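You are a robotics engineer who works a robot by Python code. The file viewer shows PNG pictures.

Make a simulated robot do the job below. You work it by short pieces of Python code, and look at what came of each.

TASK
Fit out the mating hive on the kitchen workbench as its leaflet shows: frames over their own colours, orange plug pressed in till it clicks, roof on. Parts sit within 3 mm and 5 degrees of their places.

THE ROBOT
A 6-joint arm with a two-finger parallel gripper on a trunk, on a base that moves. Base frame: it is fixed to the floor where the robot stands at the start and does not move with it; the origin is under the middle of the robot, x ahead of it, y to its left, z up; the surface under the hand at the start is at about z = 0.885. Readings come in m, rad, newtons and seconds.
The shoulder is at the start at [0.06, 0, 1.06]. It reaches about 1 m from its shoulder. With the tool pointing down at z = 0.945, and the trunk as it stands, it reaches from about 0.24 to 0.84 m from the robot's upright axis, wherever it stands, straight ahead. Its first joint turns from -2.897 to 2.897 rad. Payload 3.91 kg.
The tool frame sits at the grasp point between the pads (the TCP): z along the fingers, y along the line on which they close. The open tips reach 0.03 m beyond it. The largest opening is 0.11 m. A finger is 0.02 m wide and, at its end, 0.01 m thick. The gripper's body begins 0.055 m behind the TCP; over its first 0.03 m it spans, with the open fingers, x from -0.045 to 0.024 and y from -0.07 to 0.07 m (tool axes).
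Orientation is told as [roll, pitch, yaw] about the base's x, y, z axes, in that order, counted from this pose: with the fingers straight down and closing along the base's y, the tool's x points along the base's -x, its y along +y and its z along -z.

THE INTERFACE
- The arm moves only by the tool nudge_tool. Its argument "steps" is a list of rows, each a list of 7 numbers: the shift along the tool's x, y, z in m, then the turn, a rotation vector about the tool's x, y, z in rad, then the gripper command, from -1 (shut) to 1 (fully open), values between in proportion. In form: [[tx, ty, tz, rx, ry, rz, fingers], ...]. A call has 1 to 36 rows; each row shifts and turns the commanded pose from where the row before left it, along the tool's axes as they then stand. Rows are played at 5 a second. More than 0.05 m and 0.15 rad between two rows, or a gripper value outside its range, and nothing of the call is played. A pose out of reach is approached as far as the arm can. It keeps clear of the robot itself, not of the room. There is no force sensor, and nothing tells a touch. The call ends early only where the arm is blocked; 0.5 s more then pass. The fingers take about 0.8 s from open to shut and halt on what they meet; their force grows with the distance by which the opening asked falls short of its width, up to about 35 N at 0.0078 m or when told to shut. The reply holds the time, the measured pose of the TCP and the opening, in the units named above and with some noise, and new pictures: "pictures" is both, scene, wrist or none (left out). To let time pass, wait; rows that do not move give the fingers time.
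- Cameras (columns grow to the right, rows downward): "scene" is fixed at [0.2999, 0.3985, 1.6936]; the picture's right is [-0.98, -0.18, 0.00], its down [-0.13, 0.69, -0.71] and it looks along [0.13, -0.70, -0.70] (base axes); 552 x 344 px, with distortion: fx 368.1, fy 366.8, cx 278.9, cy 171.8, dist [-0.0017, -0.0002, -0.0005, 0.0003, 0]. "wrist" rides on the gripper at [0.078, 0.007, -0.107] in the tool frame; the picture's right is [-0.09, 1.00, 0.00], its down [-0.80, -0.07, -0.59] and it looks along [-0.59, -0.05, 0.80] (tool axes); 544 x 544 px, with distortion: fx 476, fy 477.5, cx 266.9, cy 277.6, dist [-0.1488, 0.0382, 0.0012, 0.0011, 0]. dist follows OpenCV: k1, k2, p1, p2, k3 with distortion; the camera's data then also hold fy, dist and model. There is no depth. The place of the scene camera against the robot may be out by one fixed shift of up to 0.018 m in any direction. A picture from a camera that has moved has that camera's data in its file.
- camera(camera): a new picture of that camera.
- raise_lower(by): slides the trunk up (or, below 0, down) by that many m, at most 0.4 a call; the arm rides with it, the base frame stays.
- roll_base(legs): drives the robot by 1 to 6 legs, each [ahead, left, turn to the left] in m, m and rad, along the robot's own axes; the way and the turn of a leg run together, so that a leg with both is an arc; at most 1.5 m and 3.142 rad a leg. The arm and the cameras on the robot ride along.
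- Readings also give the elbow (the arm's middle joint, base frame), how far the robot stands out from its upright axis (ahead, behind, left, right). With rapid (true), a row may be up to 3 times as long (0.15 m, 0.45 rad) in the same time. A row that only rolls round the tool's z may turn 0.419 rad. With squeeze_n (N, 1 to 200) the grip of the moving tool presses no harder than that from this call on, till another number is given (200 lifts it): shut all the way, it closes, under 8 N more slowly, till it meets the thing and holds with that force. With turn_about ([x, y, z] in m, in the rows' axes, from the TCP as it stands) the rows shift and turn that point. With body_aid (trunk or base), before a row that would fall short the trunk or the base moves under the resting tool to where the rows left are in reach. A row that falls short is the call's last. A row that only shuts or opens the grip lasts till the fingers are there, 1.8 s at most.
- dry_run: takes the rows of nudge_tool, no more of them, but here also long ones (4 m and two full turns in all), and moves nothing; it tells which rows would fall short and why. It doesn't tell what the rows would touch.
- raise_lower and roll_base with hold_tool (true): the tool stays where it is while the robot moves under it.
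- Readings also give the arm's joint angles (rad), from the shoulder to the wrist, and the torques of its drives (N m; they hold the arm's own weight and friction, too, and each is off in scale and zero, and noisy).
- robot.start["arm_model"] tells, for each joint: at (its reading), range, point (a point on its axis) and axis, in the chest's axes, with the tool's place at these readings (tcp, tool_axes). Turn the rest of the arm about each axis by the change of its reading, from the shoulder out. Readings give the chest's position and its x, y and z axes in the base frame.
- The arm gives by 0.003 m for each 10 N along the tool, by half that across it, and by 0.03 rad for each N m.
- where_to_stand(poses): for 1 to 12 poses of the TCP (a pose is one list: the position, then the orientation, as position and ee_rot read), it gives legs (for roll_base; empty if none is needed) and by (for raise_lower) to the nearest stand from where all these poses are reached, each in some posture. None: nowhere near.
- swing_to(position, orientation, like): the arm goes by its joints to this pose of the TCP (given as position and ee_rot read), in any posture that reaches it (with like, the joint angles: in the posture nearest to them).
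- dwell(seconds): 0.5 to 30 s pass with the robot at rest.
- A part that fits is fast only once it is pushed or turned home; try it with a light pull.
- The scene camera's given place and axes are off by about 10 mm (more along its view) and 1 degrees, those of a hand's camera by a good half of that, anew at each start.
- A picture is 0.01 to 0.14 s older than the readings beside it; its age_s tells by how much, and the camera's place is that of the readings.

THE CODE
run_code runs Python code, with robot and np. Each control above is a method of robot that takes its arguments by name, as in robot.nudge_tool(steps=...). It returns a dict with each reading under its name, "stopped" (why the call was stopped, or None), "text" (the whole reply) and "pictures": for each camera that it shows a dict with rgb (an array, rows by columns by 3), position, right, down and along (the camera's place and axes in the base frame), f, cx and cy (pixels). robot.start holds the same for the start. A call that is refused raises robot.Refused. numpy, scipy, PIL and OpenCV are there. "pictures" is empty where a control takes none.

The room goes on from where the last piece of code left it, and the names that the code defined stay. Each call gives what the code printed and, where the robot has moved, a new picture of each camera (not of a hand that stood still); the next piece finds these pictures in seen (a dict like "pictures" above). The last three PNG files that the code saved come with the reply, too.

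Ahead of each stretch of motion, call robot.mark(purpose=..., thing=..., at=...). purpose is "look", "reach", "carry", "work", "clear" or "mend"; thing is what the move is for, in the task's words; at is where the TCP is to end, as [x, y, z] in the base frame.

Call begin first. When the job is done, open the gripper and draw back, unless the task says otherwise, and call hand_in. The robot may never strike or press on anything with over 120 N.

Request:
begin()

```text
The code runs in /workdir/runs/start0.
time: 0.0
position: [0.2084, -0.3863, 1.1988]
ee_rot: [0.001, 0.0, 0.0]
gripper_width: 0.1103
joint angles: [1.045, 0.241, 0.0, 1.428, 0.0, 1.473, -1.045]
joint torques: [0.28, -12.75, 1.18, -9.39, -1.23, -0.01, -0.06]
elbow: [0.0868, -0.0465, 1.4908]
trunk travel left (down, up): [-0.475, 0.065]
robot x, y, heading: [0.0031, -0.0021, 0.002]
stands out: [0.313, 0.28, 0.28, 0.457]
chest position: [-0.0002, -0.0003, 1.0606]
chest axes: [[1.0, 0.0, 0.0], [0.0, 1.0, 0.001], [0.0, -0.001, 1.0]]
at 0 s; pictures: scene, wrist
```

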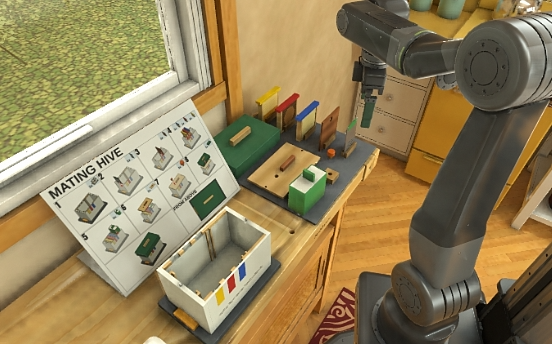

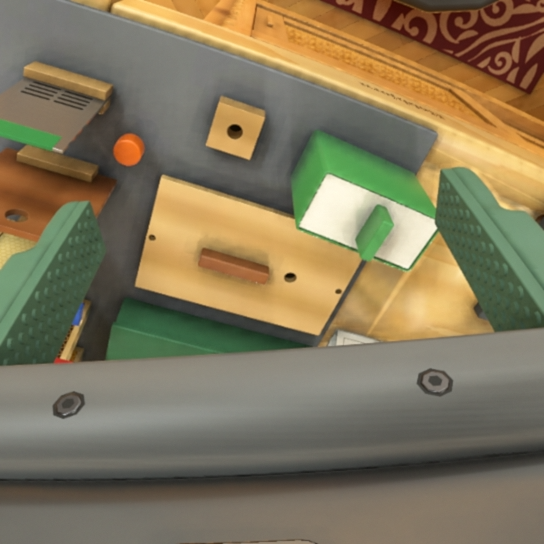

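```python
from PIL import Image
import cv2, json
print(robot.start.keys())
for k,v in robot.start.items():
    if k not in('pictures',): print(k, v)
for c,p in robot.start['pictures'].items():
    print(c,{k:v for k,v in p.items() if k!='rgb'})
sc=robot.start['pictures']['scene']['rgb']
def crop(img,x0,y0,x1,y1,s,name):
    im=Image.fromarray(img[y0:y1,x0:x1]).resize((int((x1-x0)*s),int((y1-y0)*s)),Image.LANCZOS); im.save(name)
crop(sc,30,90,250,300,5,'a.png')
crop(sc,200,70,400,240,6,'b.png')
crop(sc,140,190,300,344,6,'c.png')
```

```text
dict_keys(['stopped', 'text', 'time', 'position', 'ee_rot', 'gripper_width', 'joint angles', 'joint torques', 'elbow', 'trunk travel left (down, up)', 'robot x, y, heading', 'stands out', 'chest position', 'chest axes', 'pictures', 'arm_model'])
stopped None
text time: 0.0
position: [0.2084, -0.3863, 1.1988]
ee_rot: [0.001, 0.0, 0.0]
gripper_width: 0.1103
joint angles: [1.045, 0.241, 0.0, 1.428, 0.0, 1.473, -1.045]
joint torques: [0.28, -12.75, 1.18, -9.39, -1.23, -0.01, -0.06]
elbow: [0.0868, -0.0465, 1.4908]
trunk travel left (down, up): [-0.475, 0.065]
robot x, y, heading: [0.0031, -0.0021, 0.002]
stands out: [0.313, 0.28, 0.28, 0.457]
chest position: [-0.0002, -0.0003, 1.0606]
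chest axes: [[1.0, 0.0, 0.0], [0.0, 1.0, 0.001], [0.0, -0.001, 1.0]]
time 0.0
position [0.2084, -0.3863, 1.1988]
ee_rot [0.001, 0.0, 0.0]
gripper_width 0.1103
joint angles [1.045, 0.241, 0.0, 1.428, 0.0, 1.473, -1.045]
joint torques [0.28, -12.75, 1.18, -9.39, -1.23, -0.01, -0.06]
elbow [0.0868, -0.0465, 1.4908]
trunk travel left (down, up) [-0.475, 0.065]
robot x, y, heading [0.0031, -0.0021, 0.002]
stands out [0.313, 0.28, 0.28, 0.457]
chest position [-0.0002, -0.0003, 1.0606]
chest axes [[1.0, 0.0, 0.0], [0.0, 1.0, 0.001], [0.0, -0.001, 1.0]]
arm_model {'at': [1.04563, 0.24138, 0.0, 1.42716, 0.0, 1.47306, -1.04563], 'range': [[-2.86234, 2.86234], [-1.46608, 2.05949], [0.0, 0.0], [0.03491, 2.6529], [-2.86234, 2.86234], [-2.00713, 2.00713], [-3.00197, 3.00197]], 'point': [[0.06, 0.0009, -0.1799], [0.06, 0.0011, 0.0001], [0.0755, -0.0255, 0.1254], [0.0873, -0.0455, 0.4296], [0.1423, -0.1405, 0.3687], [0.2081, -0.384, 0.3451], [0.2081, -0.384, 0.2751]], 'axis': [[0.0, -0.001, -1.0], [0.8653, 0.5013, -0.0005], [0.0, 0.0, 0.0], [0.8653, 0.5013, -0.0005], [0.4989, -0.8612, -0.0967], [0.8653, 0.5013, -0.0006], [-0.0001, -0.0011, -1.0]], 'slides': [False, False, False, False, False, False, False], 'tcp': [0.2081, -0.3842, 0.1401], 'tool_axes': [[-1.0, 0.0, 0.0001], [0.0, 1.0, -0.0011], [-0.0001, -0.0011, -1.0]]}
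scene {'position': array([0.2999, 0.3985, 1.6936]), 'right': array([-0.9838, -0.1791,  0.    ]), 'down': array([-0.1256,  0.69  , -0.7128]), 'along': array([ 0.1277, -0.7013, -0.7014]), 'f': 368.1, 'cx': 278.9, 'cy': 171.8, 'fy': 366.8, 'dist': array([-0.0017, -0.0002, -0.0005,  0.0003,  0.    ]), 'model': 'radial', 'age_s': 0.112}
wrist {'position': array([ 0.1296, -0.3798,  1.3073]), 'right': array([8.820e-02, 9.961e-01, 2.000e-04]), 'down': array([ 0.8013, -0.071 ,  0.594 ]), 'along': array([ 0.5918, -0.0523, -0.8045]), 'f': 476.0, 'cx': 266.9, 'cy': 277.6, 'fy': 477.5, 'dist': array([-0.1488,  0.0382,  0.0012,  0.0011,  0.    ]), 'model': 'radial', 'age_s': 0.038}
at 0 s; pictures: a.png, b.png, c.png
```

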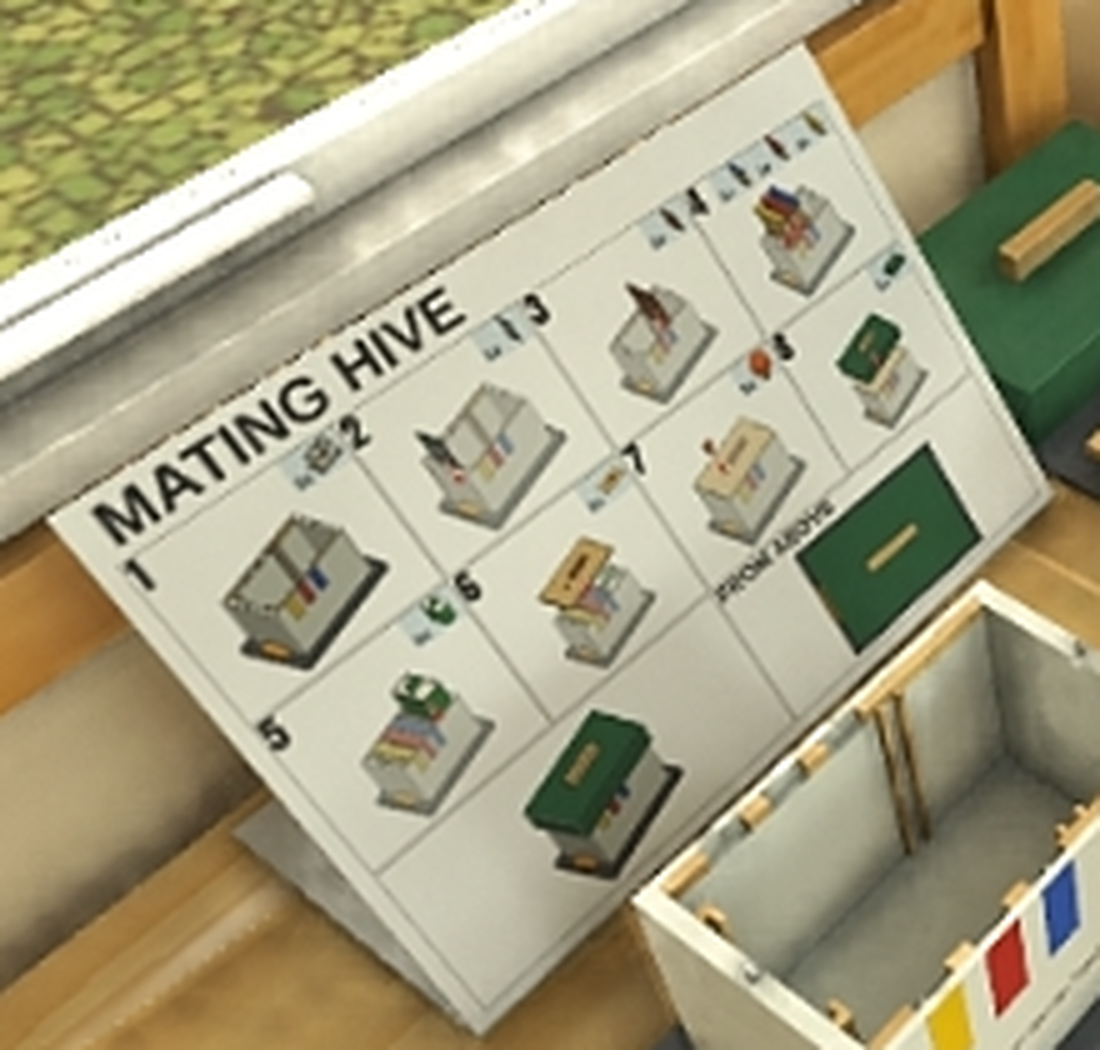

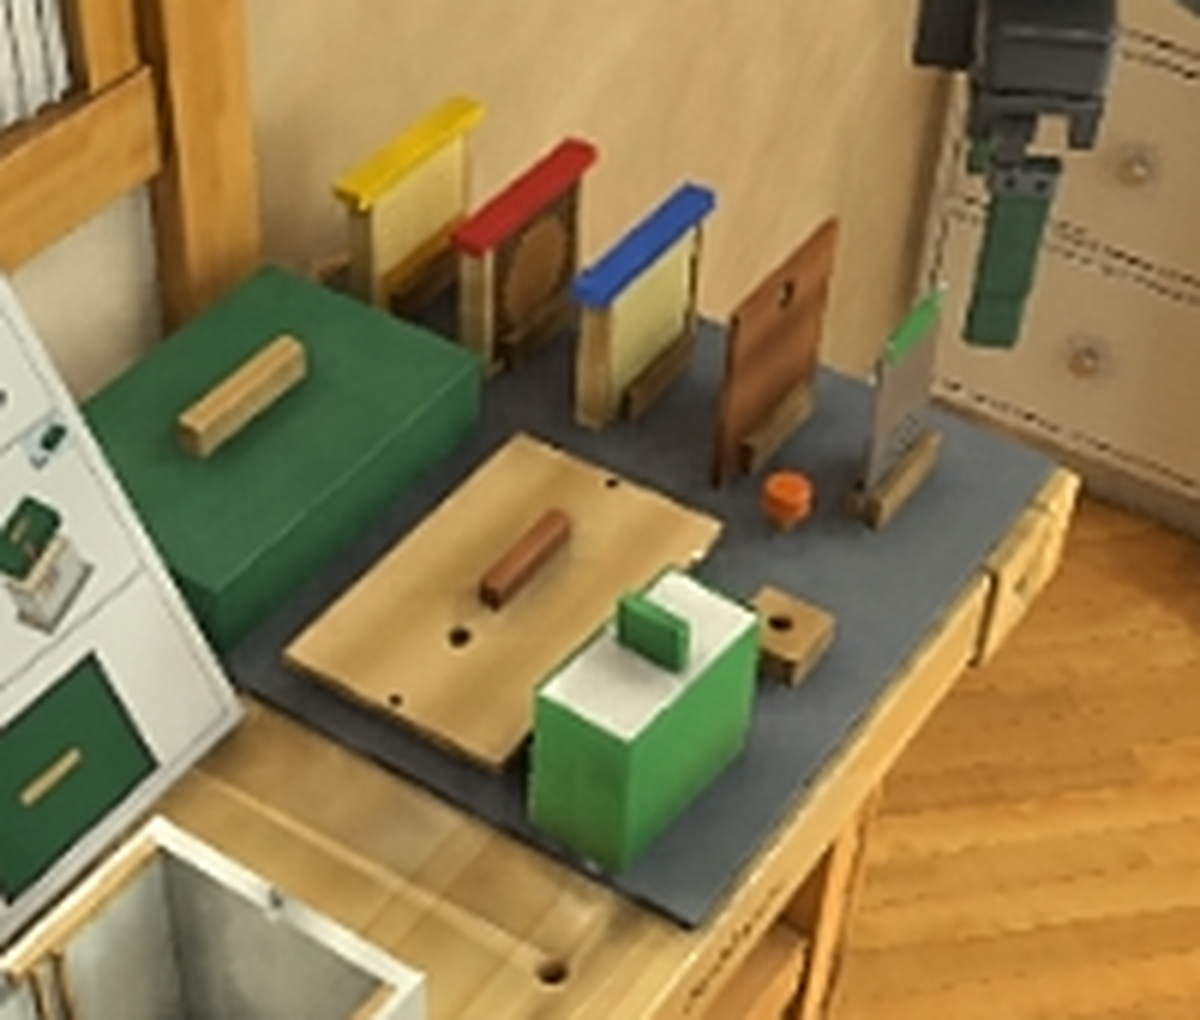

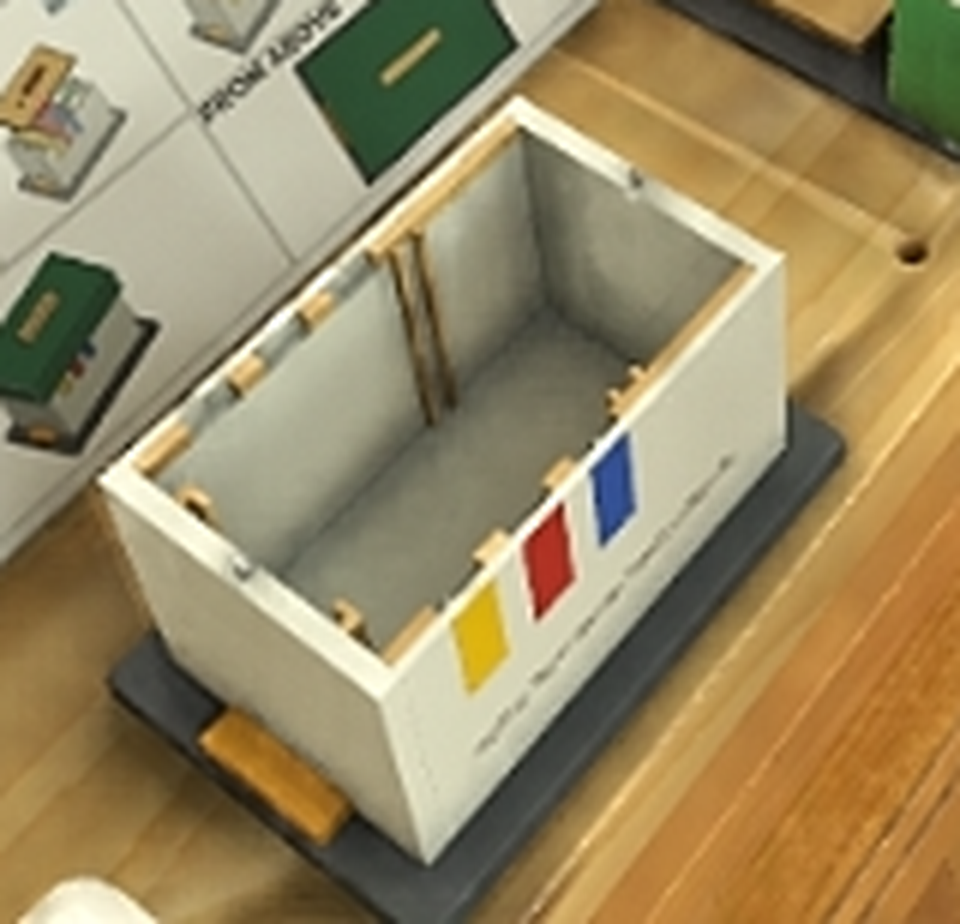

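```python
from scipy.spatial.transform import Rotation as Rot
def grab(cam,n=6):
    ps=[robot.camera(camera=cam)['pictures'][cam] for i in range(n)]
    p=dict(ps[-1]); p['rgb']=np.clip(np.mean([q['rgb'].astype(float) for q in ps],0),0,255).round().astype(np.uint8)
    for k in('position','right','down','along'): p[k]=np.mean([q[k] for q in ps],0)
    return p
def Kof(p): return np.array([[p['f'],0,p['cx']],[0,p['fy'],p['cy']],[0,0,1.]])
def Rof(p):
    R=np.array([p['right'],p['down'],p['along']]).T
    u,s,vt=np.linalg.svd(R); return u@vt
def ray(p,uv):
    n=cv2.undistortPointsIter(np.array(uv,float).reshape(-1,1,2),Kof(p),np.array(p['dist']),None,None,(3,50,1e-9)).reshape(-1,2)
    d=np.c_[n,np.ones(len(n))]@Rof(p).T
    return d/np.linalg.norm(d,axis=1)[:,None]
def onz(p,uv,z):
    d=ray(p,uv); t=(z-p['position'][2])/d[:,2]
    return np.squeeze(p['position']+d*t[:,None])
def proj(p,X):
    X=np.array(X,float).reshape(-1,3); c=(X-p['position'])@Rof(p)
    return np.squeeze(cv2.projectPoints(c,np.zeros(3),np.zeros(3),Kof(p),np.array(p['dist']))[0])
def tri(obs):
    A=np.zeros((3,3));b=np.zeros(3)
    for p,uv in obs:
        d=ray(p,uv)[0];M=np.eye(3)-np.outer(d,d);A+=M;b+=M@p['position']
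    X=np.linalg.solve(A,b)
    return X,[np.round(proj(p,X)-uv,1) for p,uv in obs]
np.set_printoptions(precision=4,suppress=True,linewidth=150)
S0=grab('scene',12); W0=grab('wrist',8)
from PIL import ImageDraw
def zoom(p,x0,y0,x1,y1,s,name,step=10,pts=None,lines=None):
    img=p['rgb'] if isinstance(p,dict) else p
    im=Image.fromarray(img[y0:y1,x0:x1]).resize((int((x1-x0)*s),int((y1-y0)*s)),Image.BICUBIC)
    d=ImageDraw.Draw(im)
    f=lambda u,v:((u-x0+.5)*s,(v-y0+.5)*s)
    if step:
        for x in range((x0//step+1)*step,x1,step):
            X=f(x,0)[0]; d.line([X,0,X,8],fill=(255,0,255)); d.text((X+2,8),str(x),fill=(255,0,255))
        for y in range((y0//step+1)*step,y1,step):
            Y=f(0,y)[1]; d.line([0,Y,8,Y],fill=(255,0,255)); d.text((9,Y-5),str(y),fill=(255,0,255))
    if pts is not None:
        for u,v in np.array(pts).reshape(-1,2):
            X,Y=f(u,v); d.line([X-4,Y,X+4,Y],fill=(0,255,255)); d.line([X,Y-4,X,Y+4],fill=(0,255,255))
    if lines is not None:
        for L in lines:
            d.line([f(*q) for q in L],fill=(0,255,255))
    im.save(name)
zoom(S0,30,90,250,300,5,'a.png'); zoom(S0,200,70,400,240,6,'b.png'); zoom(W0,0,0,544,380,2.4,'c.png',20)
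print(onz(S0,[(315,224),(378,149),(238,184),(215,345),(281,264),(158,303),(291,232)],0.885))
print(robot.camera(camera='scene')['time'])
```

```text
[[ 0.3133 -0.2266  0.885 ]
 [ 0.1407 -0.5766  0.885 ]
 [ 0.5596 -0.3358  0.885 ]
 [ 0.4863  0.1307  0.885 ]
 [ 0.383  -0.087   0.885 ]
 [ 0.6432  0.0644  0.885 ]
 [ 0.3737 -0.1883  0.885 ]]
Traceback (most recent call last):
  File "code2", line 50, in <module>
    print(robot.camera(camera='scene')['time'])
          ~~~~~~~~~~~~~~~~~~~~~~~~~~~~^^^^^^^^
KeyError: 'time'
at 0 s; pictures: a.png, b.png, c.png
```

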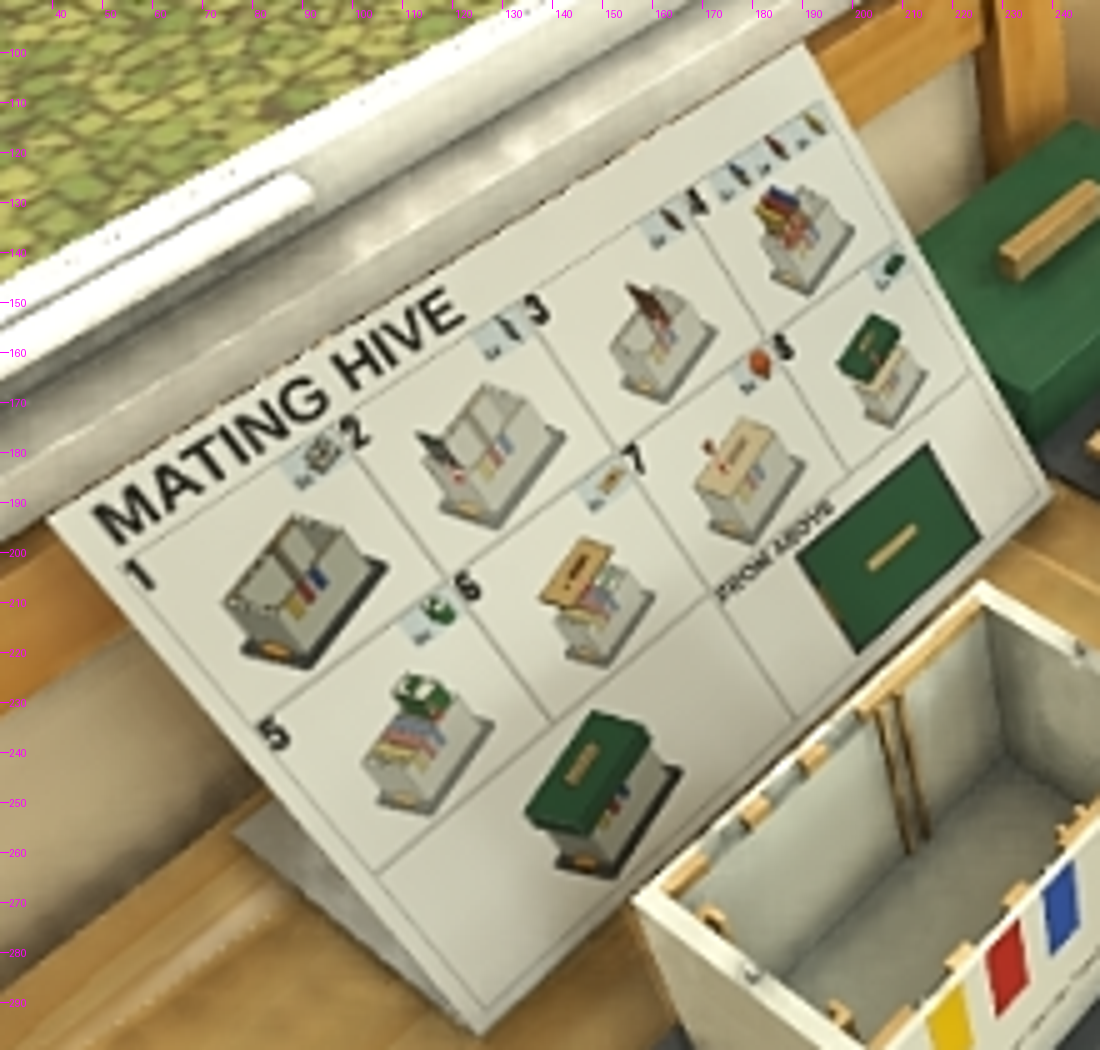

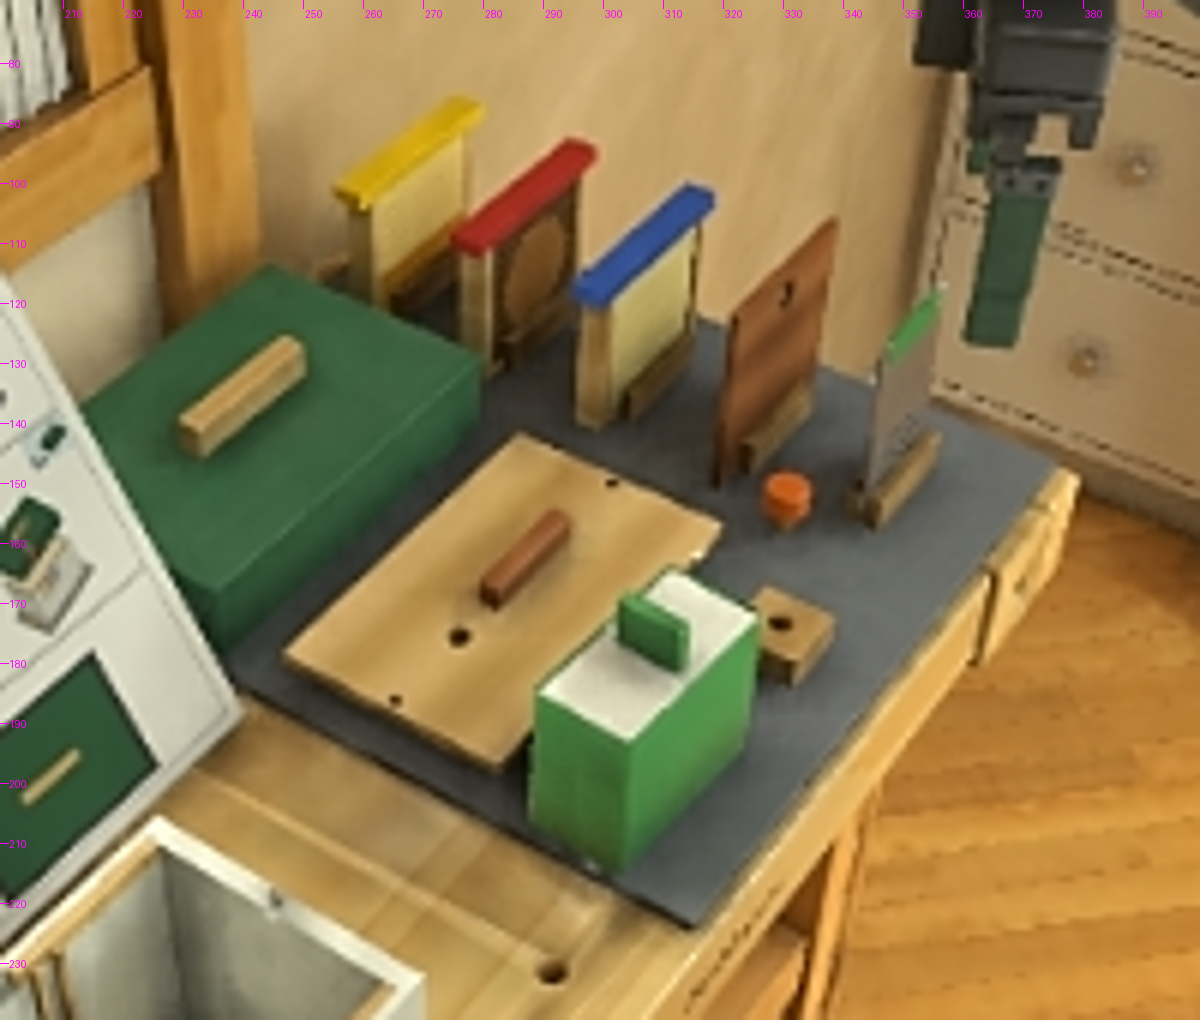

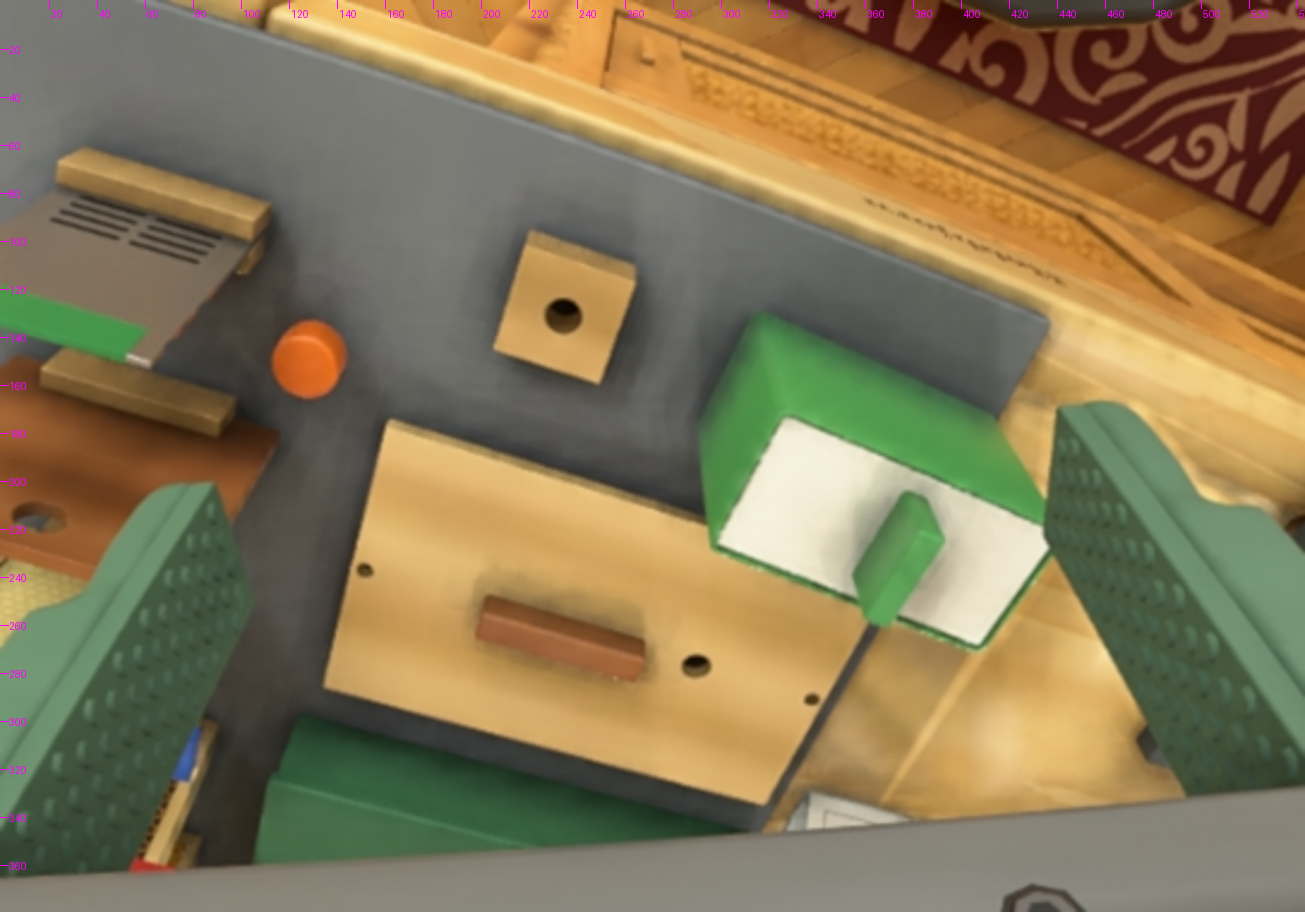

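```python
def sb(X,Y): return (200+X/6-.5,70+Y/6-.5)
def wc(X,Y): return (X/2.4-.5,Y/2.4-.5)
pairs={
'cover hole':(sb(459,636),wc(696,665)),
'cover pinhole near':(sb(395,700),wc(812,699)),
'cover pinhole far':(sb(611,483),wc(365,570)),
'cover c1':(sb(283,655),wc(765,805)),
'cover c2':(sb(521,432),wc(324,686)),
'cover c3':(sb(722,523),wc(388,426)),
'block hole':(sb(779,622),wc(563,316)),
'mat corner':(sb(693,922),wc(1049,320)),
'plug top':(sb(788,488),wc(305,366)),
'feeder c1':(sb(629,742),wc(1056,528)),
'feeder c2':(sb(534,692),wc(978,651)),
'feeder c3':(sb(676,568),wc(712,547)),
'feeder c4':(sb(761,616),wc(785,412)),
'roof c':(sb(481,361),wc(270,777)),
'excl top':(sb(880,368),wc(150,365)),
}
for k,(a,b) in pairs.items():
    X,e=tri([(S0,a),(W0,b)]); print(k,X,e, onz(W0,b,X[2]))
```

```text
cover hole [ 0.4474 -0.385   0.8862] [array([1.3, 1.6]), array([-2. ,  5.5])] [ 0.4401 -0.3823  0.8862]
cover pinhole near [ 0.4697 -0.3319  0.8894] [array([1.4, 1.7]), array([-2. ,  5.4])] [ 0.4621 -0.3296  0.8894]
cover pinhole far [ 0.3885 -0.5297  0.8759] [array([1.1, 1.4]), array([-2. ,  5.2])] [ 0.3823 -0.5261  0.8759]
cover c1 [ 0.5343 -0.3548  0.8883] [array([0.9, 1.2]), array([-1.4,  3.6])] [ 0.5285 -0.3529  0.8883]
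cover c2 [ 0.4468 -0.5628  0.8788] [array([0.6, 1. ]), array([-1.5,  3.3])] [ 0.4423 -0.5599  0.8788]
cover c3 [ 0.3219 -0.5044  0.878 ] [array([1.7, 1.6]), array([-2.3,  7.6])] [ 0.3141 -0.5004  0.878 ]
block hole [ 0.2827 -0.4261  0.8846] [array([2.6, 1.8]), array([-2.5, 10.4])] [ 0.273  -0.4225  0.8846]
mat corner [ 0.304  -0.2342  0.8723] [array([3.3, 2. ]), array([-3.3, 10.8])] [ 0.2933 -0.2319  0.8723]
plug top [ 0.2888 -0.5292  0.8877] [array([1.8, 1.5]), array([-2.2,  7.9])] [ 0.2813 -0.5252  0.8877]
feeder c1 [ 0.3433 -0.2551  0.9657] [array([2.7, 2.1]), array([-3.5, 10.1])] [ 0.3336 -0.2532  0.9657]
feeder c2 [ 0.3919 -0.2784  0.9658] [array([1.8, 1.7]), array([-2.5,  7. ])] [ 0.3842 -0.2767  0.9658]
feeder c3 [ 0.3393 -0.3754  0.9629] [array([1.4, 1.4]), array([-2.2,  6.4])] [ 0.3332 -0.3732  0.9629]
feeder c4 [ 0.2935 -0.3494  0.9623] [array([2.4, 1.8]), array([-3.1, 10.2])] [ 0.2849 -0.3468  0.9623]
roof c [ 0.4763 -0.5909  0.9062] [array([0.3, 0.6]), array([-0.9,  1.9])] [ 0.4736 -0.5889  0.9062]
excl top [ 0.2521 -0.5541  0.9603] [array([0.9, 0.8]), array([-1.4,  4.7])] [ 0.2485 -0.5517  0.9603]
at 0 s; pictures: none, as the robot has not moved
```

```python
def sa(X,Y): return (30+X/5-.5,90+Y/5-.5)
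c=np.float32([sa(47,513),sa(803,43),sa(1054,495),sa(481,1034)])
Hm=cv2.getPerspectiveTransform(c,np.float32([[0,0],[1400,0],[1400,990],[0,990]]))
Image.fromarray(cv2.warpPerspective(S0['rgb'],Hm,(1400,990),flags=cv2.INTER_LANCZOS4)).save('a.png')
print('leaf bottom',onz(S0,[c[2],c[3]],0.88))
for z in (1.05,1.1,1.15): print(z,onz(S0,[c[0],c[1]],z))
def scc(X,Y): return (140+X/6-.5,190+Y/6-.5)
for z in (0.98,1.0,1.02):
    P=onz(S0,[scc(100,480),scc(517,96),scc(785,257),scc(381,697)],z); print(z,P,np.linalg.norm(P-np.roll(P,1,0),axis=1))
print(onz(S0,[scc(428,865),scc(787,445)],0.89))
print('frames',onz(S0,[sb(410,150),sb(525,195),sb(645,243),sb(785,268),sb(912,327)],0.975))
print('roof',onz(S0,[sb(243,385)],0.93))
zoom(S0,140,190,300,344,7,'b.png')
```

```text
leaf bottom [[ 0.5495 -0.3234  0.88  ]
 [ 0.7267  0.0605  0.88  ]]
1.05 [[ 0.9627 -0.0757  1.05  ]
 [ 0.75   -0.5201  1.05  ]]
1.1 [[ 0.9112 -0.0388  1.1   ]
 [ 0.715  -0.4488  1.1   ]]
1.15 [[ 0.8597 -0.002   1.15  ]
 [ 0.68   -0.3774  1.15  ]]
0.98 [[ 0.6381  0.0323  0.98  ]
 [ 0.5404 -0.1709  0.98  ]
 [ 0.413  -0.1096  0.98  ]
 [ 0.5113  0.0926  0.98  ]] [0.1405 0.2255 0.1414 0.2249]
1.0 [[ 0.6287  0.0425  1.    ]
 [ 0.5337 -0.155   1.    ]
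 [ 0.4099 -0.0954  1.    ]
 [ 0.5053  0.1012  1.    ]] [0.1366 0.2192 0.1374 0.2186]
1.02 [[ 0.6192  0.0528  1.02  ]
 [ 0.5269 -0.139   1.02  ]
 [ 0.4067 -0.0811  1.02  ]
 [ 0.4994  0.1098  1.02  ]] [0.1326 0.2128 0.1334 0.2123]
[[ 0.501   0.1113  0.89  ]
 [ 0.4079 -0.0804  0.89  ]]
frames [[ 0.5394 -0.6983  0.975 ]
 [ 0.465  -0.664   0.975 ]
 [ 0.3911 -0.629   0.975 ]
 [ 0.3121 -0.6192  0.975 ]
 [ 0.2409 -0.5775  0.975 ]]
roof [ 0.5978 -0.5195  0.93  ]
at 0 s; pictures: a.png, b.png
```

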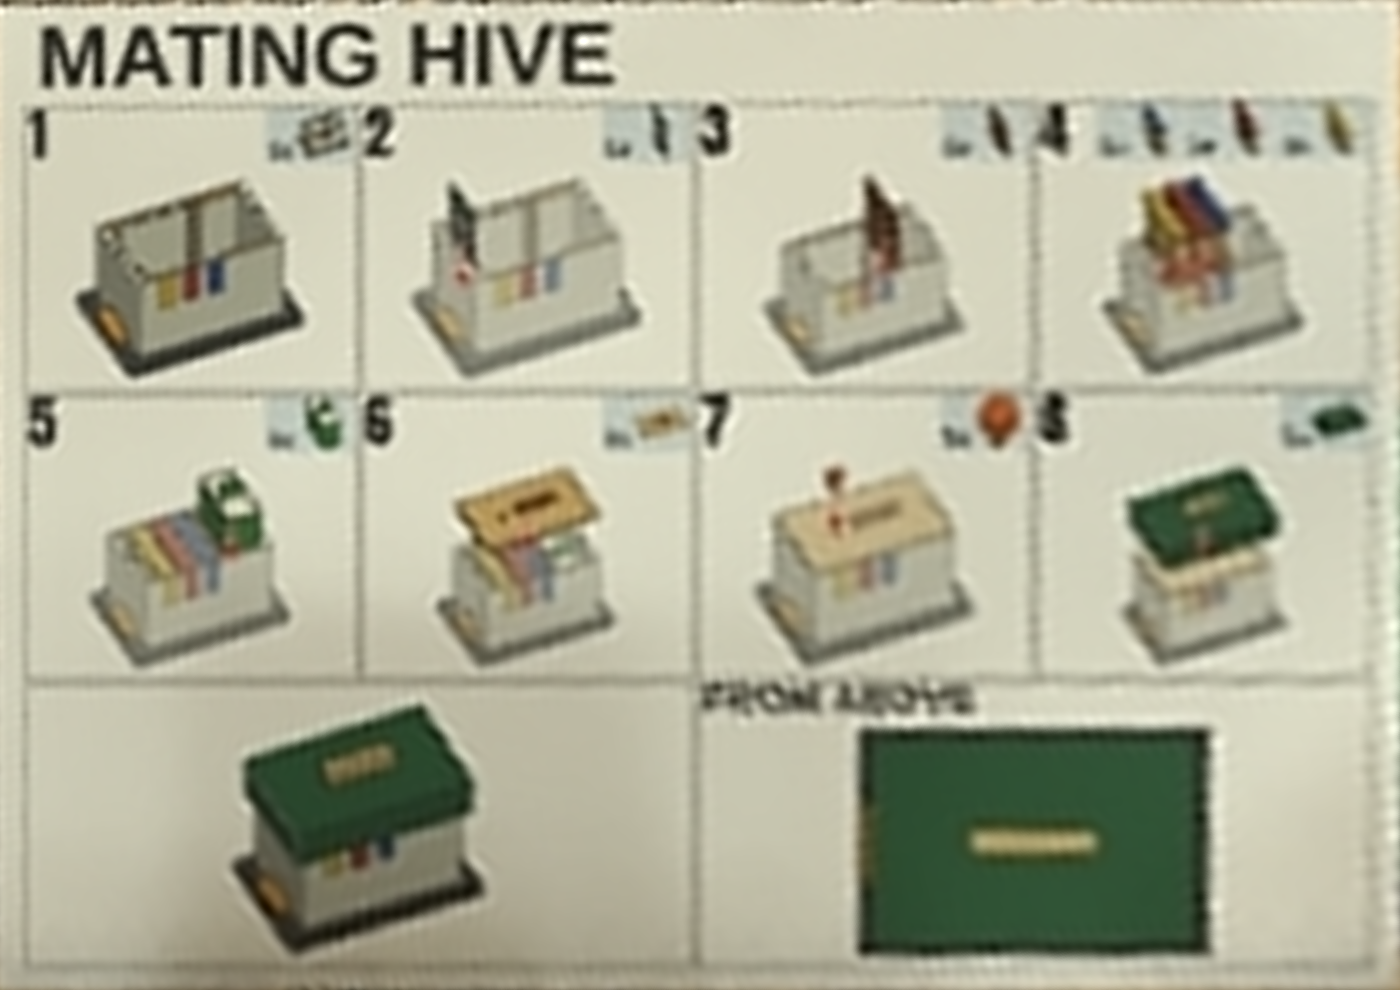

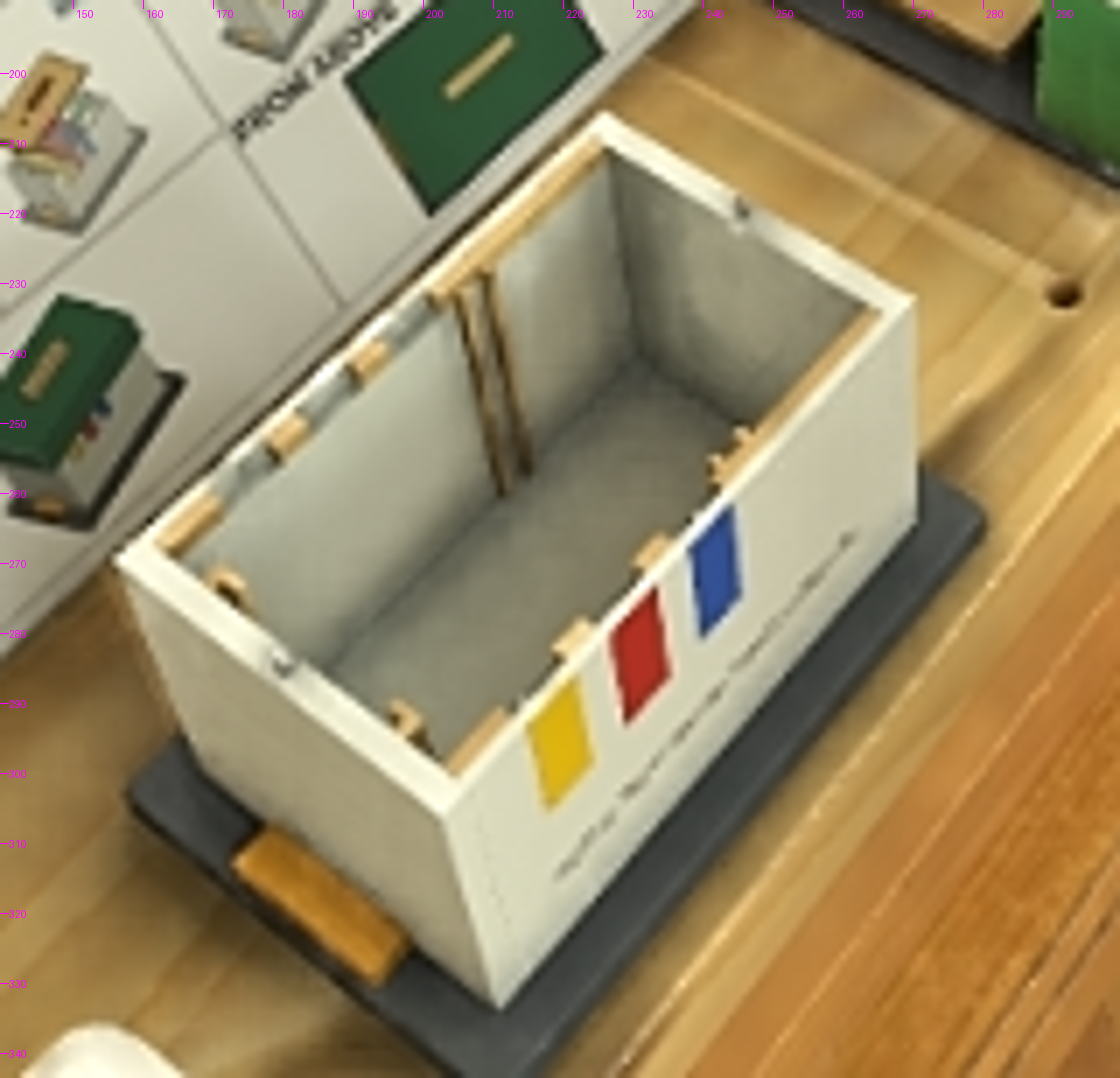

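```python
yaw0=np.radians(-25.7)
P=[[0.54,-0.70,0.975,0,0,yaw0+np.pi/2],[0.54,-0.70,1.12,0,0,yaw0+np.pi/2],[0.60,-0.52,0.94,0,0,yaw0+np.pi/2],[0.60,-0.52,1.12,0,0,yaw0+np.pi/2],
[0.24,-0.58,0.96,0,0,yaw0+np.pi/2],[0.34,-0.31,0.98,0,0,yaw0],[0.56,0.06,1.0,0,0,yaw0],[0.56,0.06,1.16,0,0,yaw0],[0.52,-0.03,1.02,0,0,yaw0+np.pi/2],[0.48,-0.09,1.0,0,0,yaw0+np.pi/2]]
print(robot.where_to_stand(poses=P))
print('floor',onz(S0,[(408,175),(460,200),(512,230),(552,235),(335,290),(350,290)],0))
for z in (0.2,0.3,0.4): print(z,onz(S0,[(358,276),(362,272),(395,272),(356,340)],z))
zoom(S0,280,120,552,344,4,'a.png',20)
```

```text
{'stopped': None, 'text': 'legs: [[-0.075, -0.3, 0.0]]\nby: 0.0', 'legs': [[-0.075, -0.3, 0.0]], 'by': 0.0, 'pictures': {}}
floor [[-0.2229 -1.4157  0.    ]
 [-0.5198 -1.2503  0.    ]
 [-0.7718 -1.0672  0.    ]
 [-0.9826 -1.0703 -0.    ]
 [ 0.1857 -0.5219  0.    ]
 [ 0.1128 -0.5352  0.    ]]
0.2 [[ 0.1025 -0.4997  0.2   ]
 [ 0.0852 -0.5233  0.2   ]
 [-0.0618 -0.55    0.2   ]
 [ 0.1022 -0.2144  0.2   ]]
0.3 [[ 0.1157 -0.4396  0.3   ]
 [ 0.0996 -0.4616  0.3   ]
 [-0.0376 -0.4865  0.3   ]
 [ 0.1155 -0.1733  0.3   ]]
0.4 [[ 0.1289 -0.3794  0.4   ]
 [ 0.114  -0.3999  0.4   ]
 [-0.0134 -0.423   0.4   ]
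 [ 0.1287 -0.1323  0.4   ]]
at 0 s; pictures: scene, wrist, a.png
```

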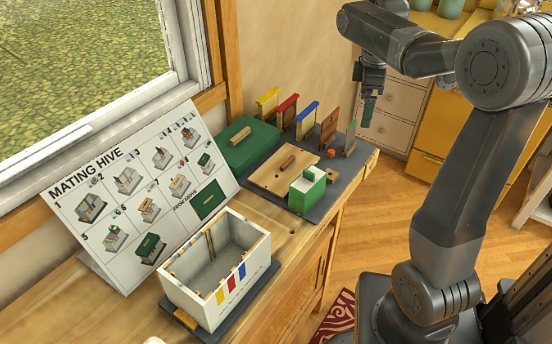

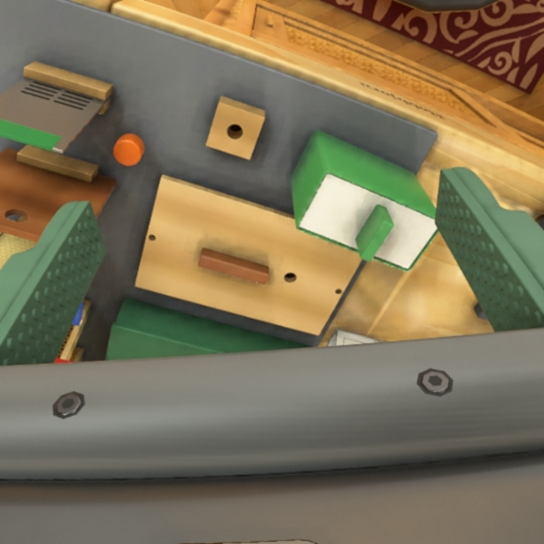

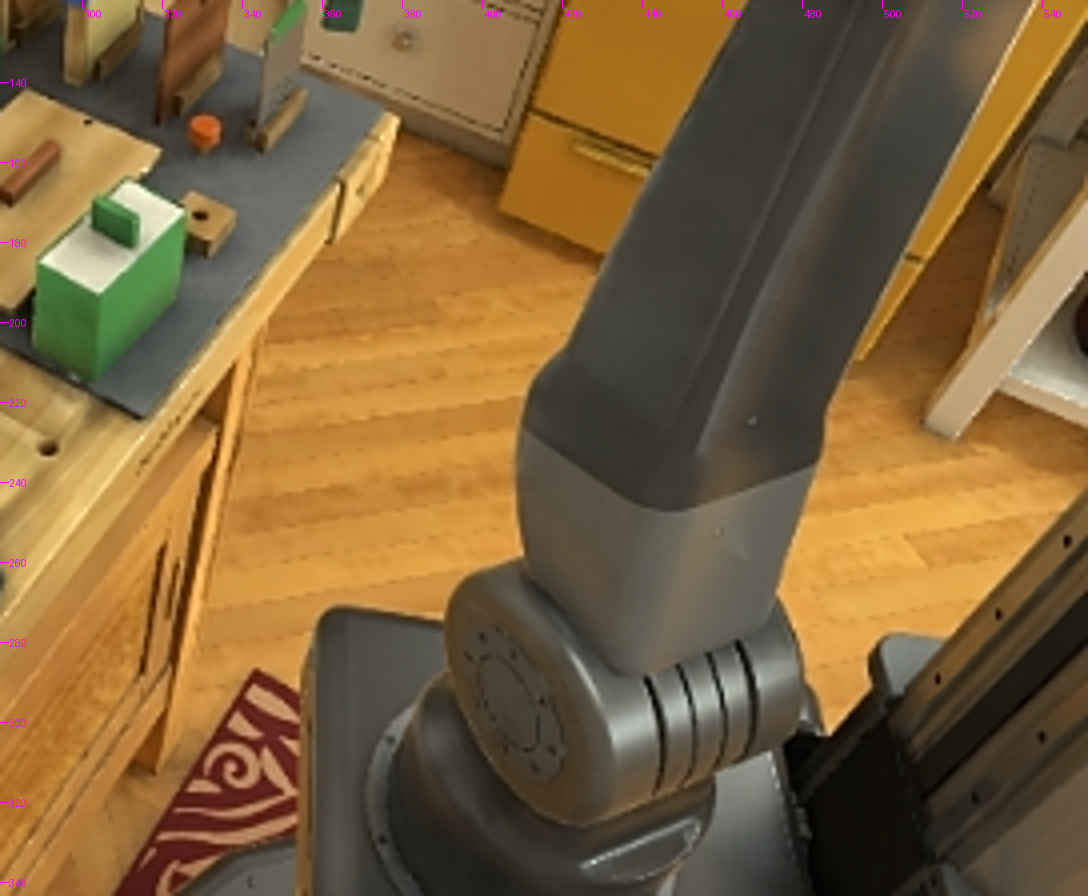

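```python
A=np.array([np.cos(yaw0),np.sin(yaw0),0]);B=np.array([-np.sin(yaw0),np.cos(yaw0),0]);Z=np.array([0,0,1.])
RB=np.array([A,B,Z]).T
ab=lambda X:np.array(X)@RB
xy=lambda q:np.array(q,float)@RB.T
print('back',ab(onz(S0,[(76,256),(0,322),(40,285)],0.872)))
robot.mark(purpose='reach',thing='entrance slide (leaflet step 2)',at=[0.158,-0.586,1.2])
r=robot.roll_base(legs=[[-0.05,-0.2,0]])
print(r['text'])
ps=[robot.camera(camera='wrist')['pictures']['wrist'] for i in range(4)]
for p in ps: print(p['position'],p['along'])
W1=grab('wrist',8); S1=grab('scene',8)
zoom(W1,0,0,544,380,2.4,'a.png',20)
```

```text
back [[0.8293 0.3738 0.872 ]
 [0.8116 0.5744 0.872 ]
 [0.826  0.4725 0.872 ]]
time: 1.9
position: [0.1582, -0.5857, 1.1991]
ee_rot: [0.001, 0.0, 0.0]
gripper_width: 0.1103
joint angles: [1.045, 0.243, 0.0, 1.426, 0.0, 1.475, -1.045]
joint torques: [0.42, -12.86, 1.17, -9.45, -1.18, 0.07, -0.06]
elbow: [0.0387, -0.246, 1.4893]
trunk travel left (down, up): [-0.475, 0.065]
robot x, y, heading: [-0.0505, -0.1967, 0.001]
stands out: [0.313, 0.28, 0.28, 0.457]
chest position: [-0.0516, -0.2, 1.0605]
chest axes: [[1.0, 0.0, 0.0], [0.0, 1.0, 0.0012], [0.0, -0.0012, 1.0]]
[ 0.0802 -0.5793  1.3064] [ 0.5921 -0.0511 -0.8043]
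[ 0.0802 -0.5793  1.3064] [ 0.5921 -0.0511 -0.8043]
[ 0.0802 -0.5793  1.3064] [ 0.5921 -0.0511 -0.8043]
[ 0.0802 -0.5793  1.3064] [ 0.5921 -0.0511 -0.8043]
at 2 s; pictures: scene, wrist, a.png
```

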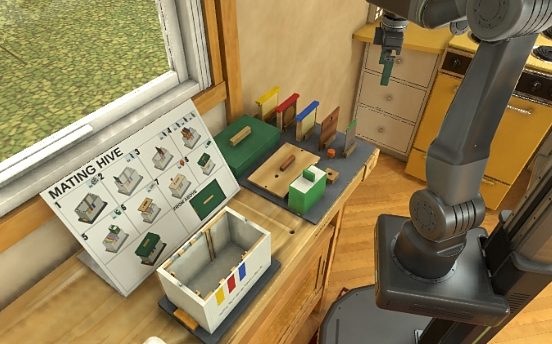

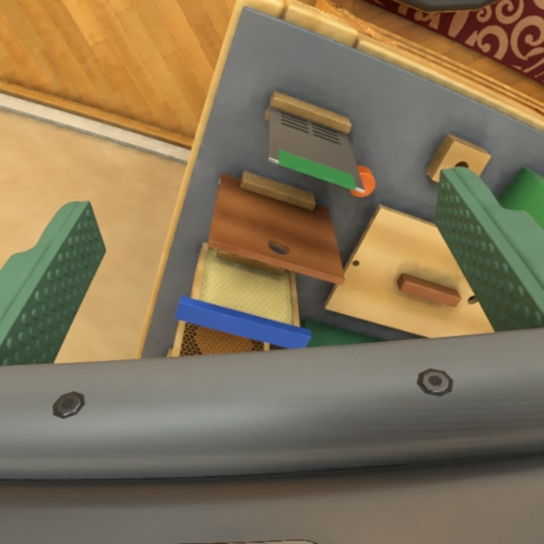

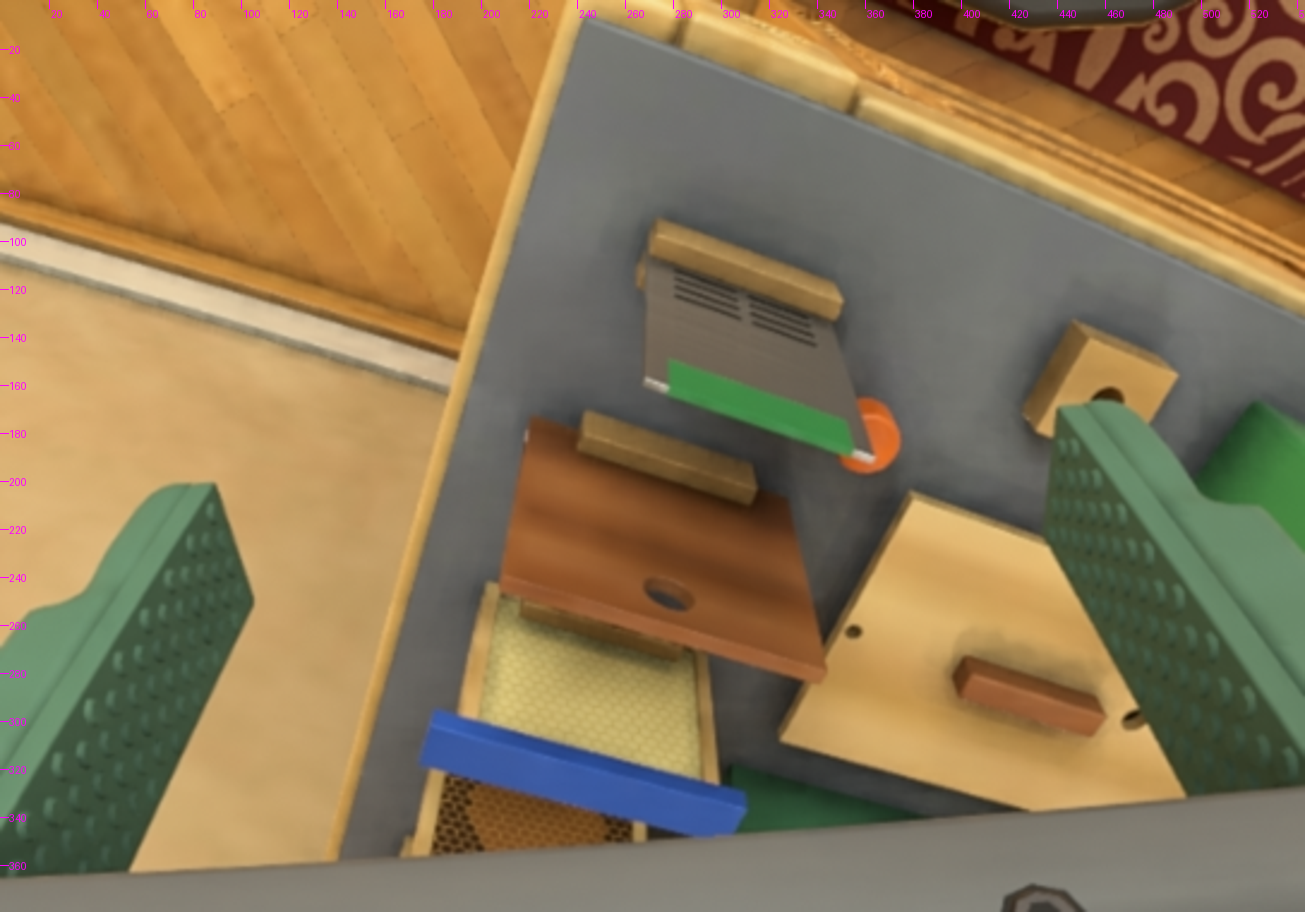

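```python
zoom(W1,200,70,400,290,5,'a.png'); zoom(W0,0,40,180,260,5,'b.png'); zoom(S1,300,95,390,190,11,'c.png',5)
```

```text
at 2 s; pictures: a.png, b.png, c.png
```

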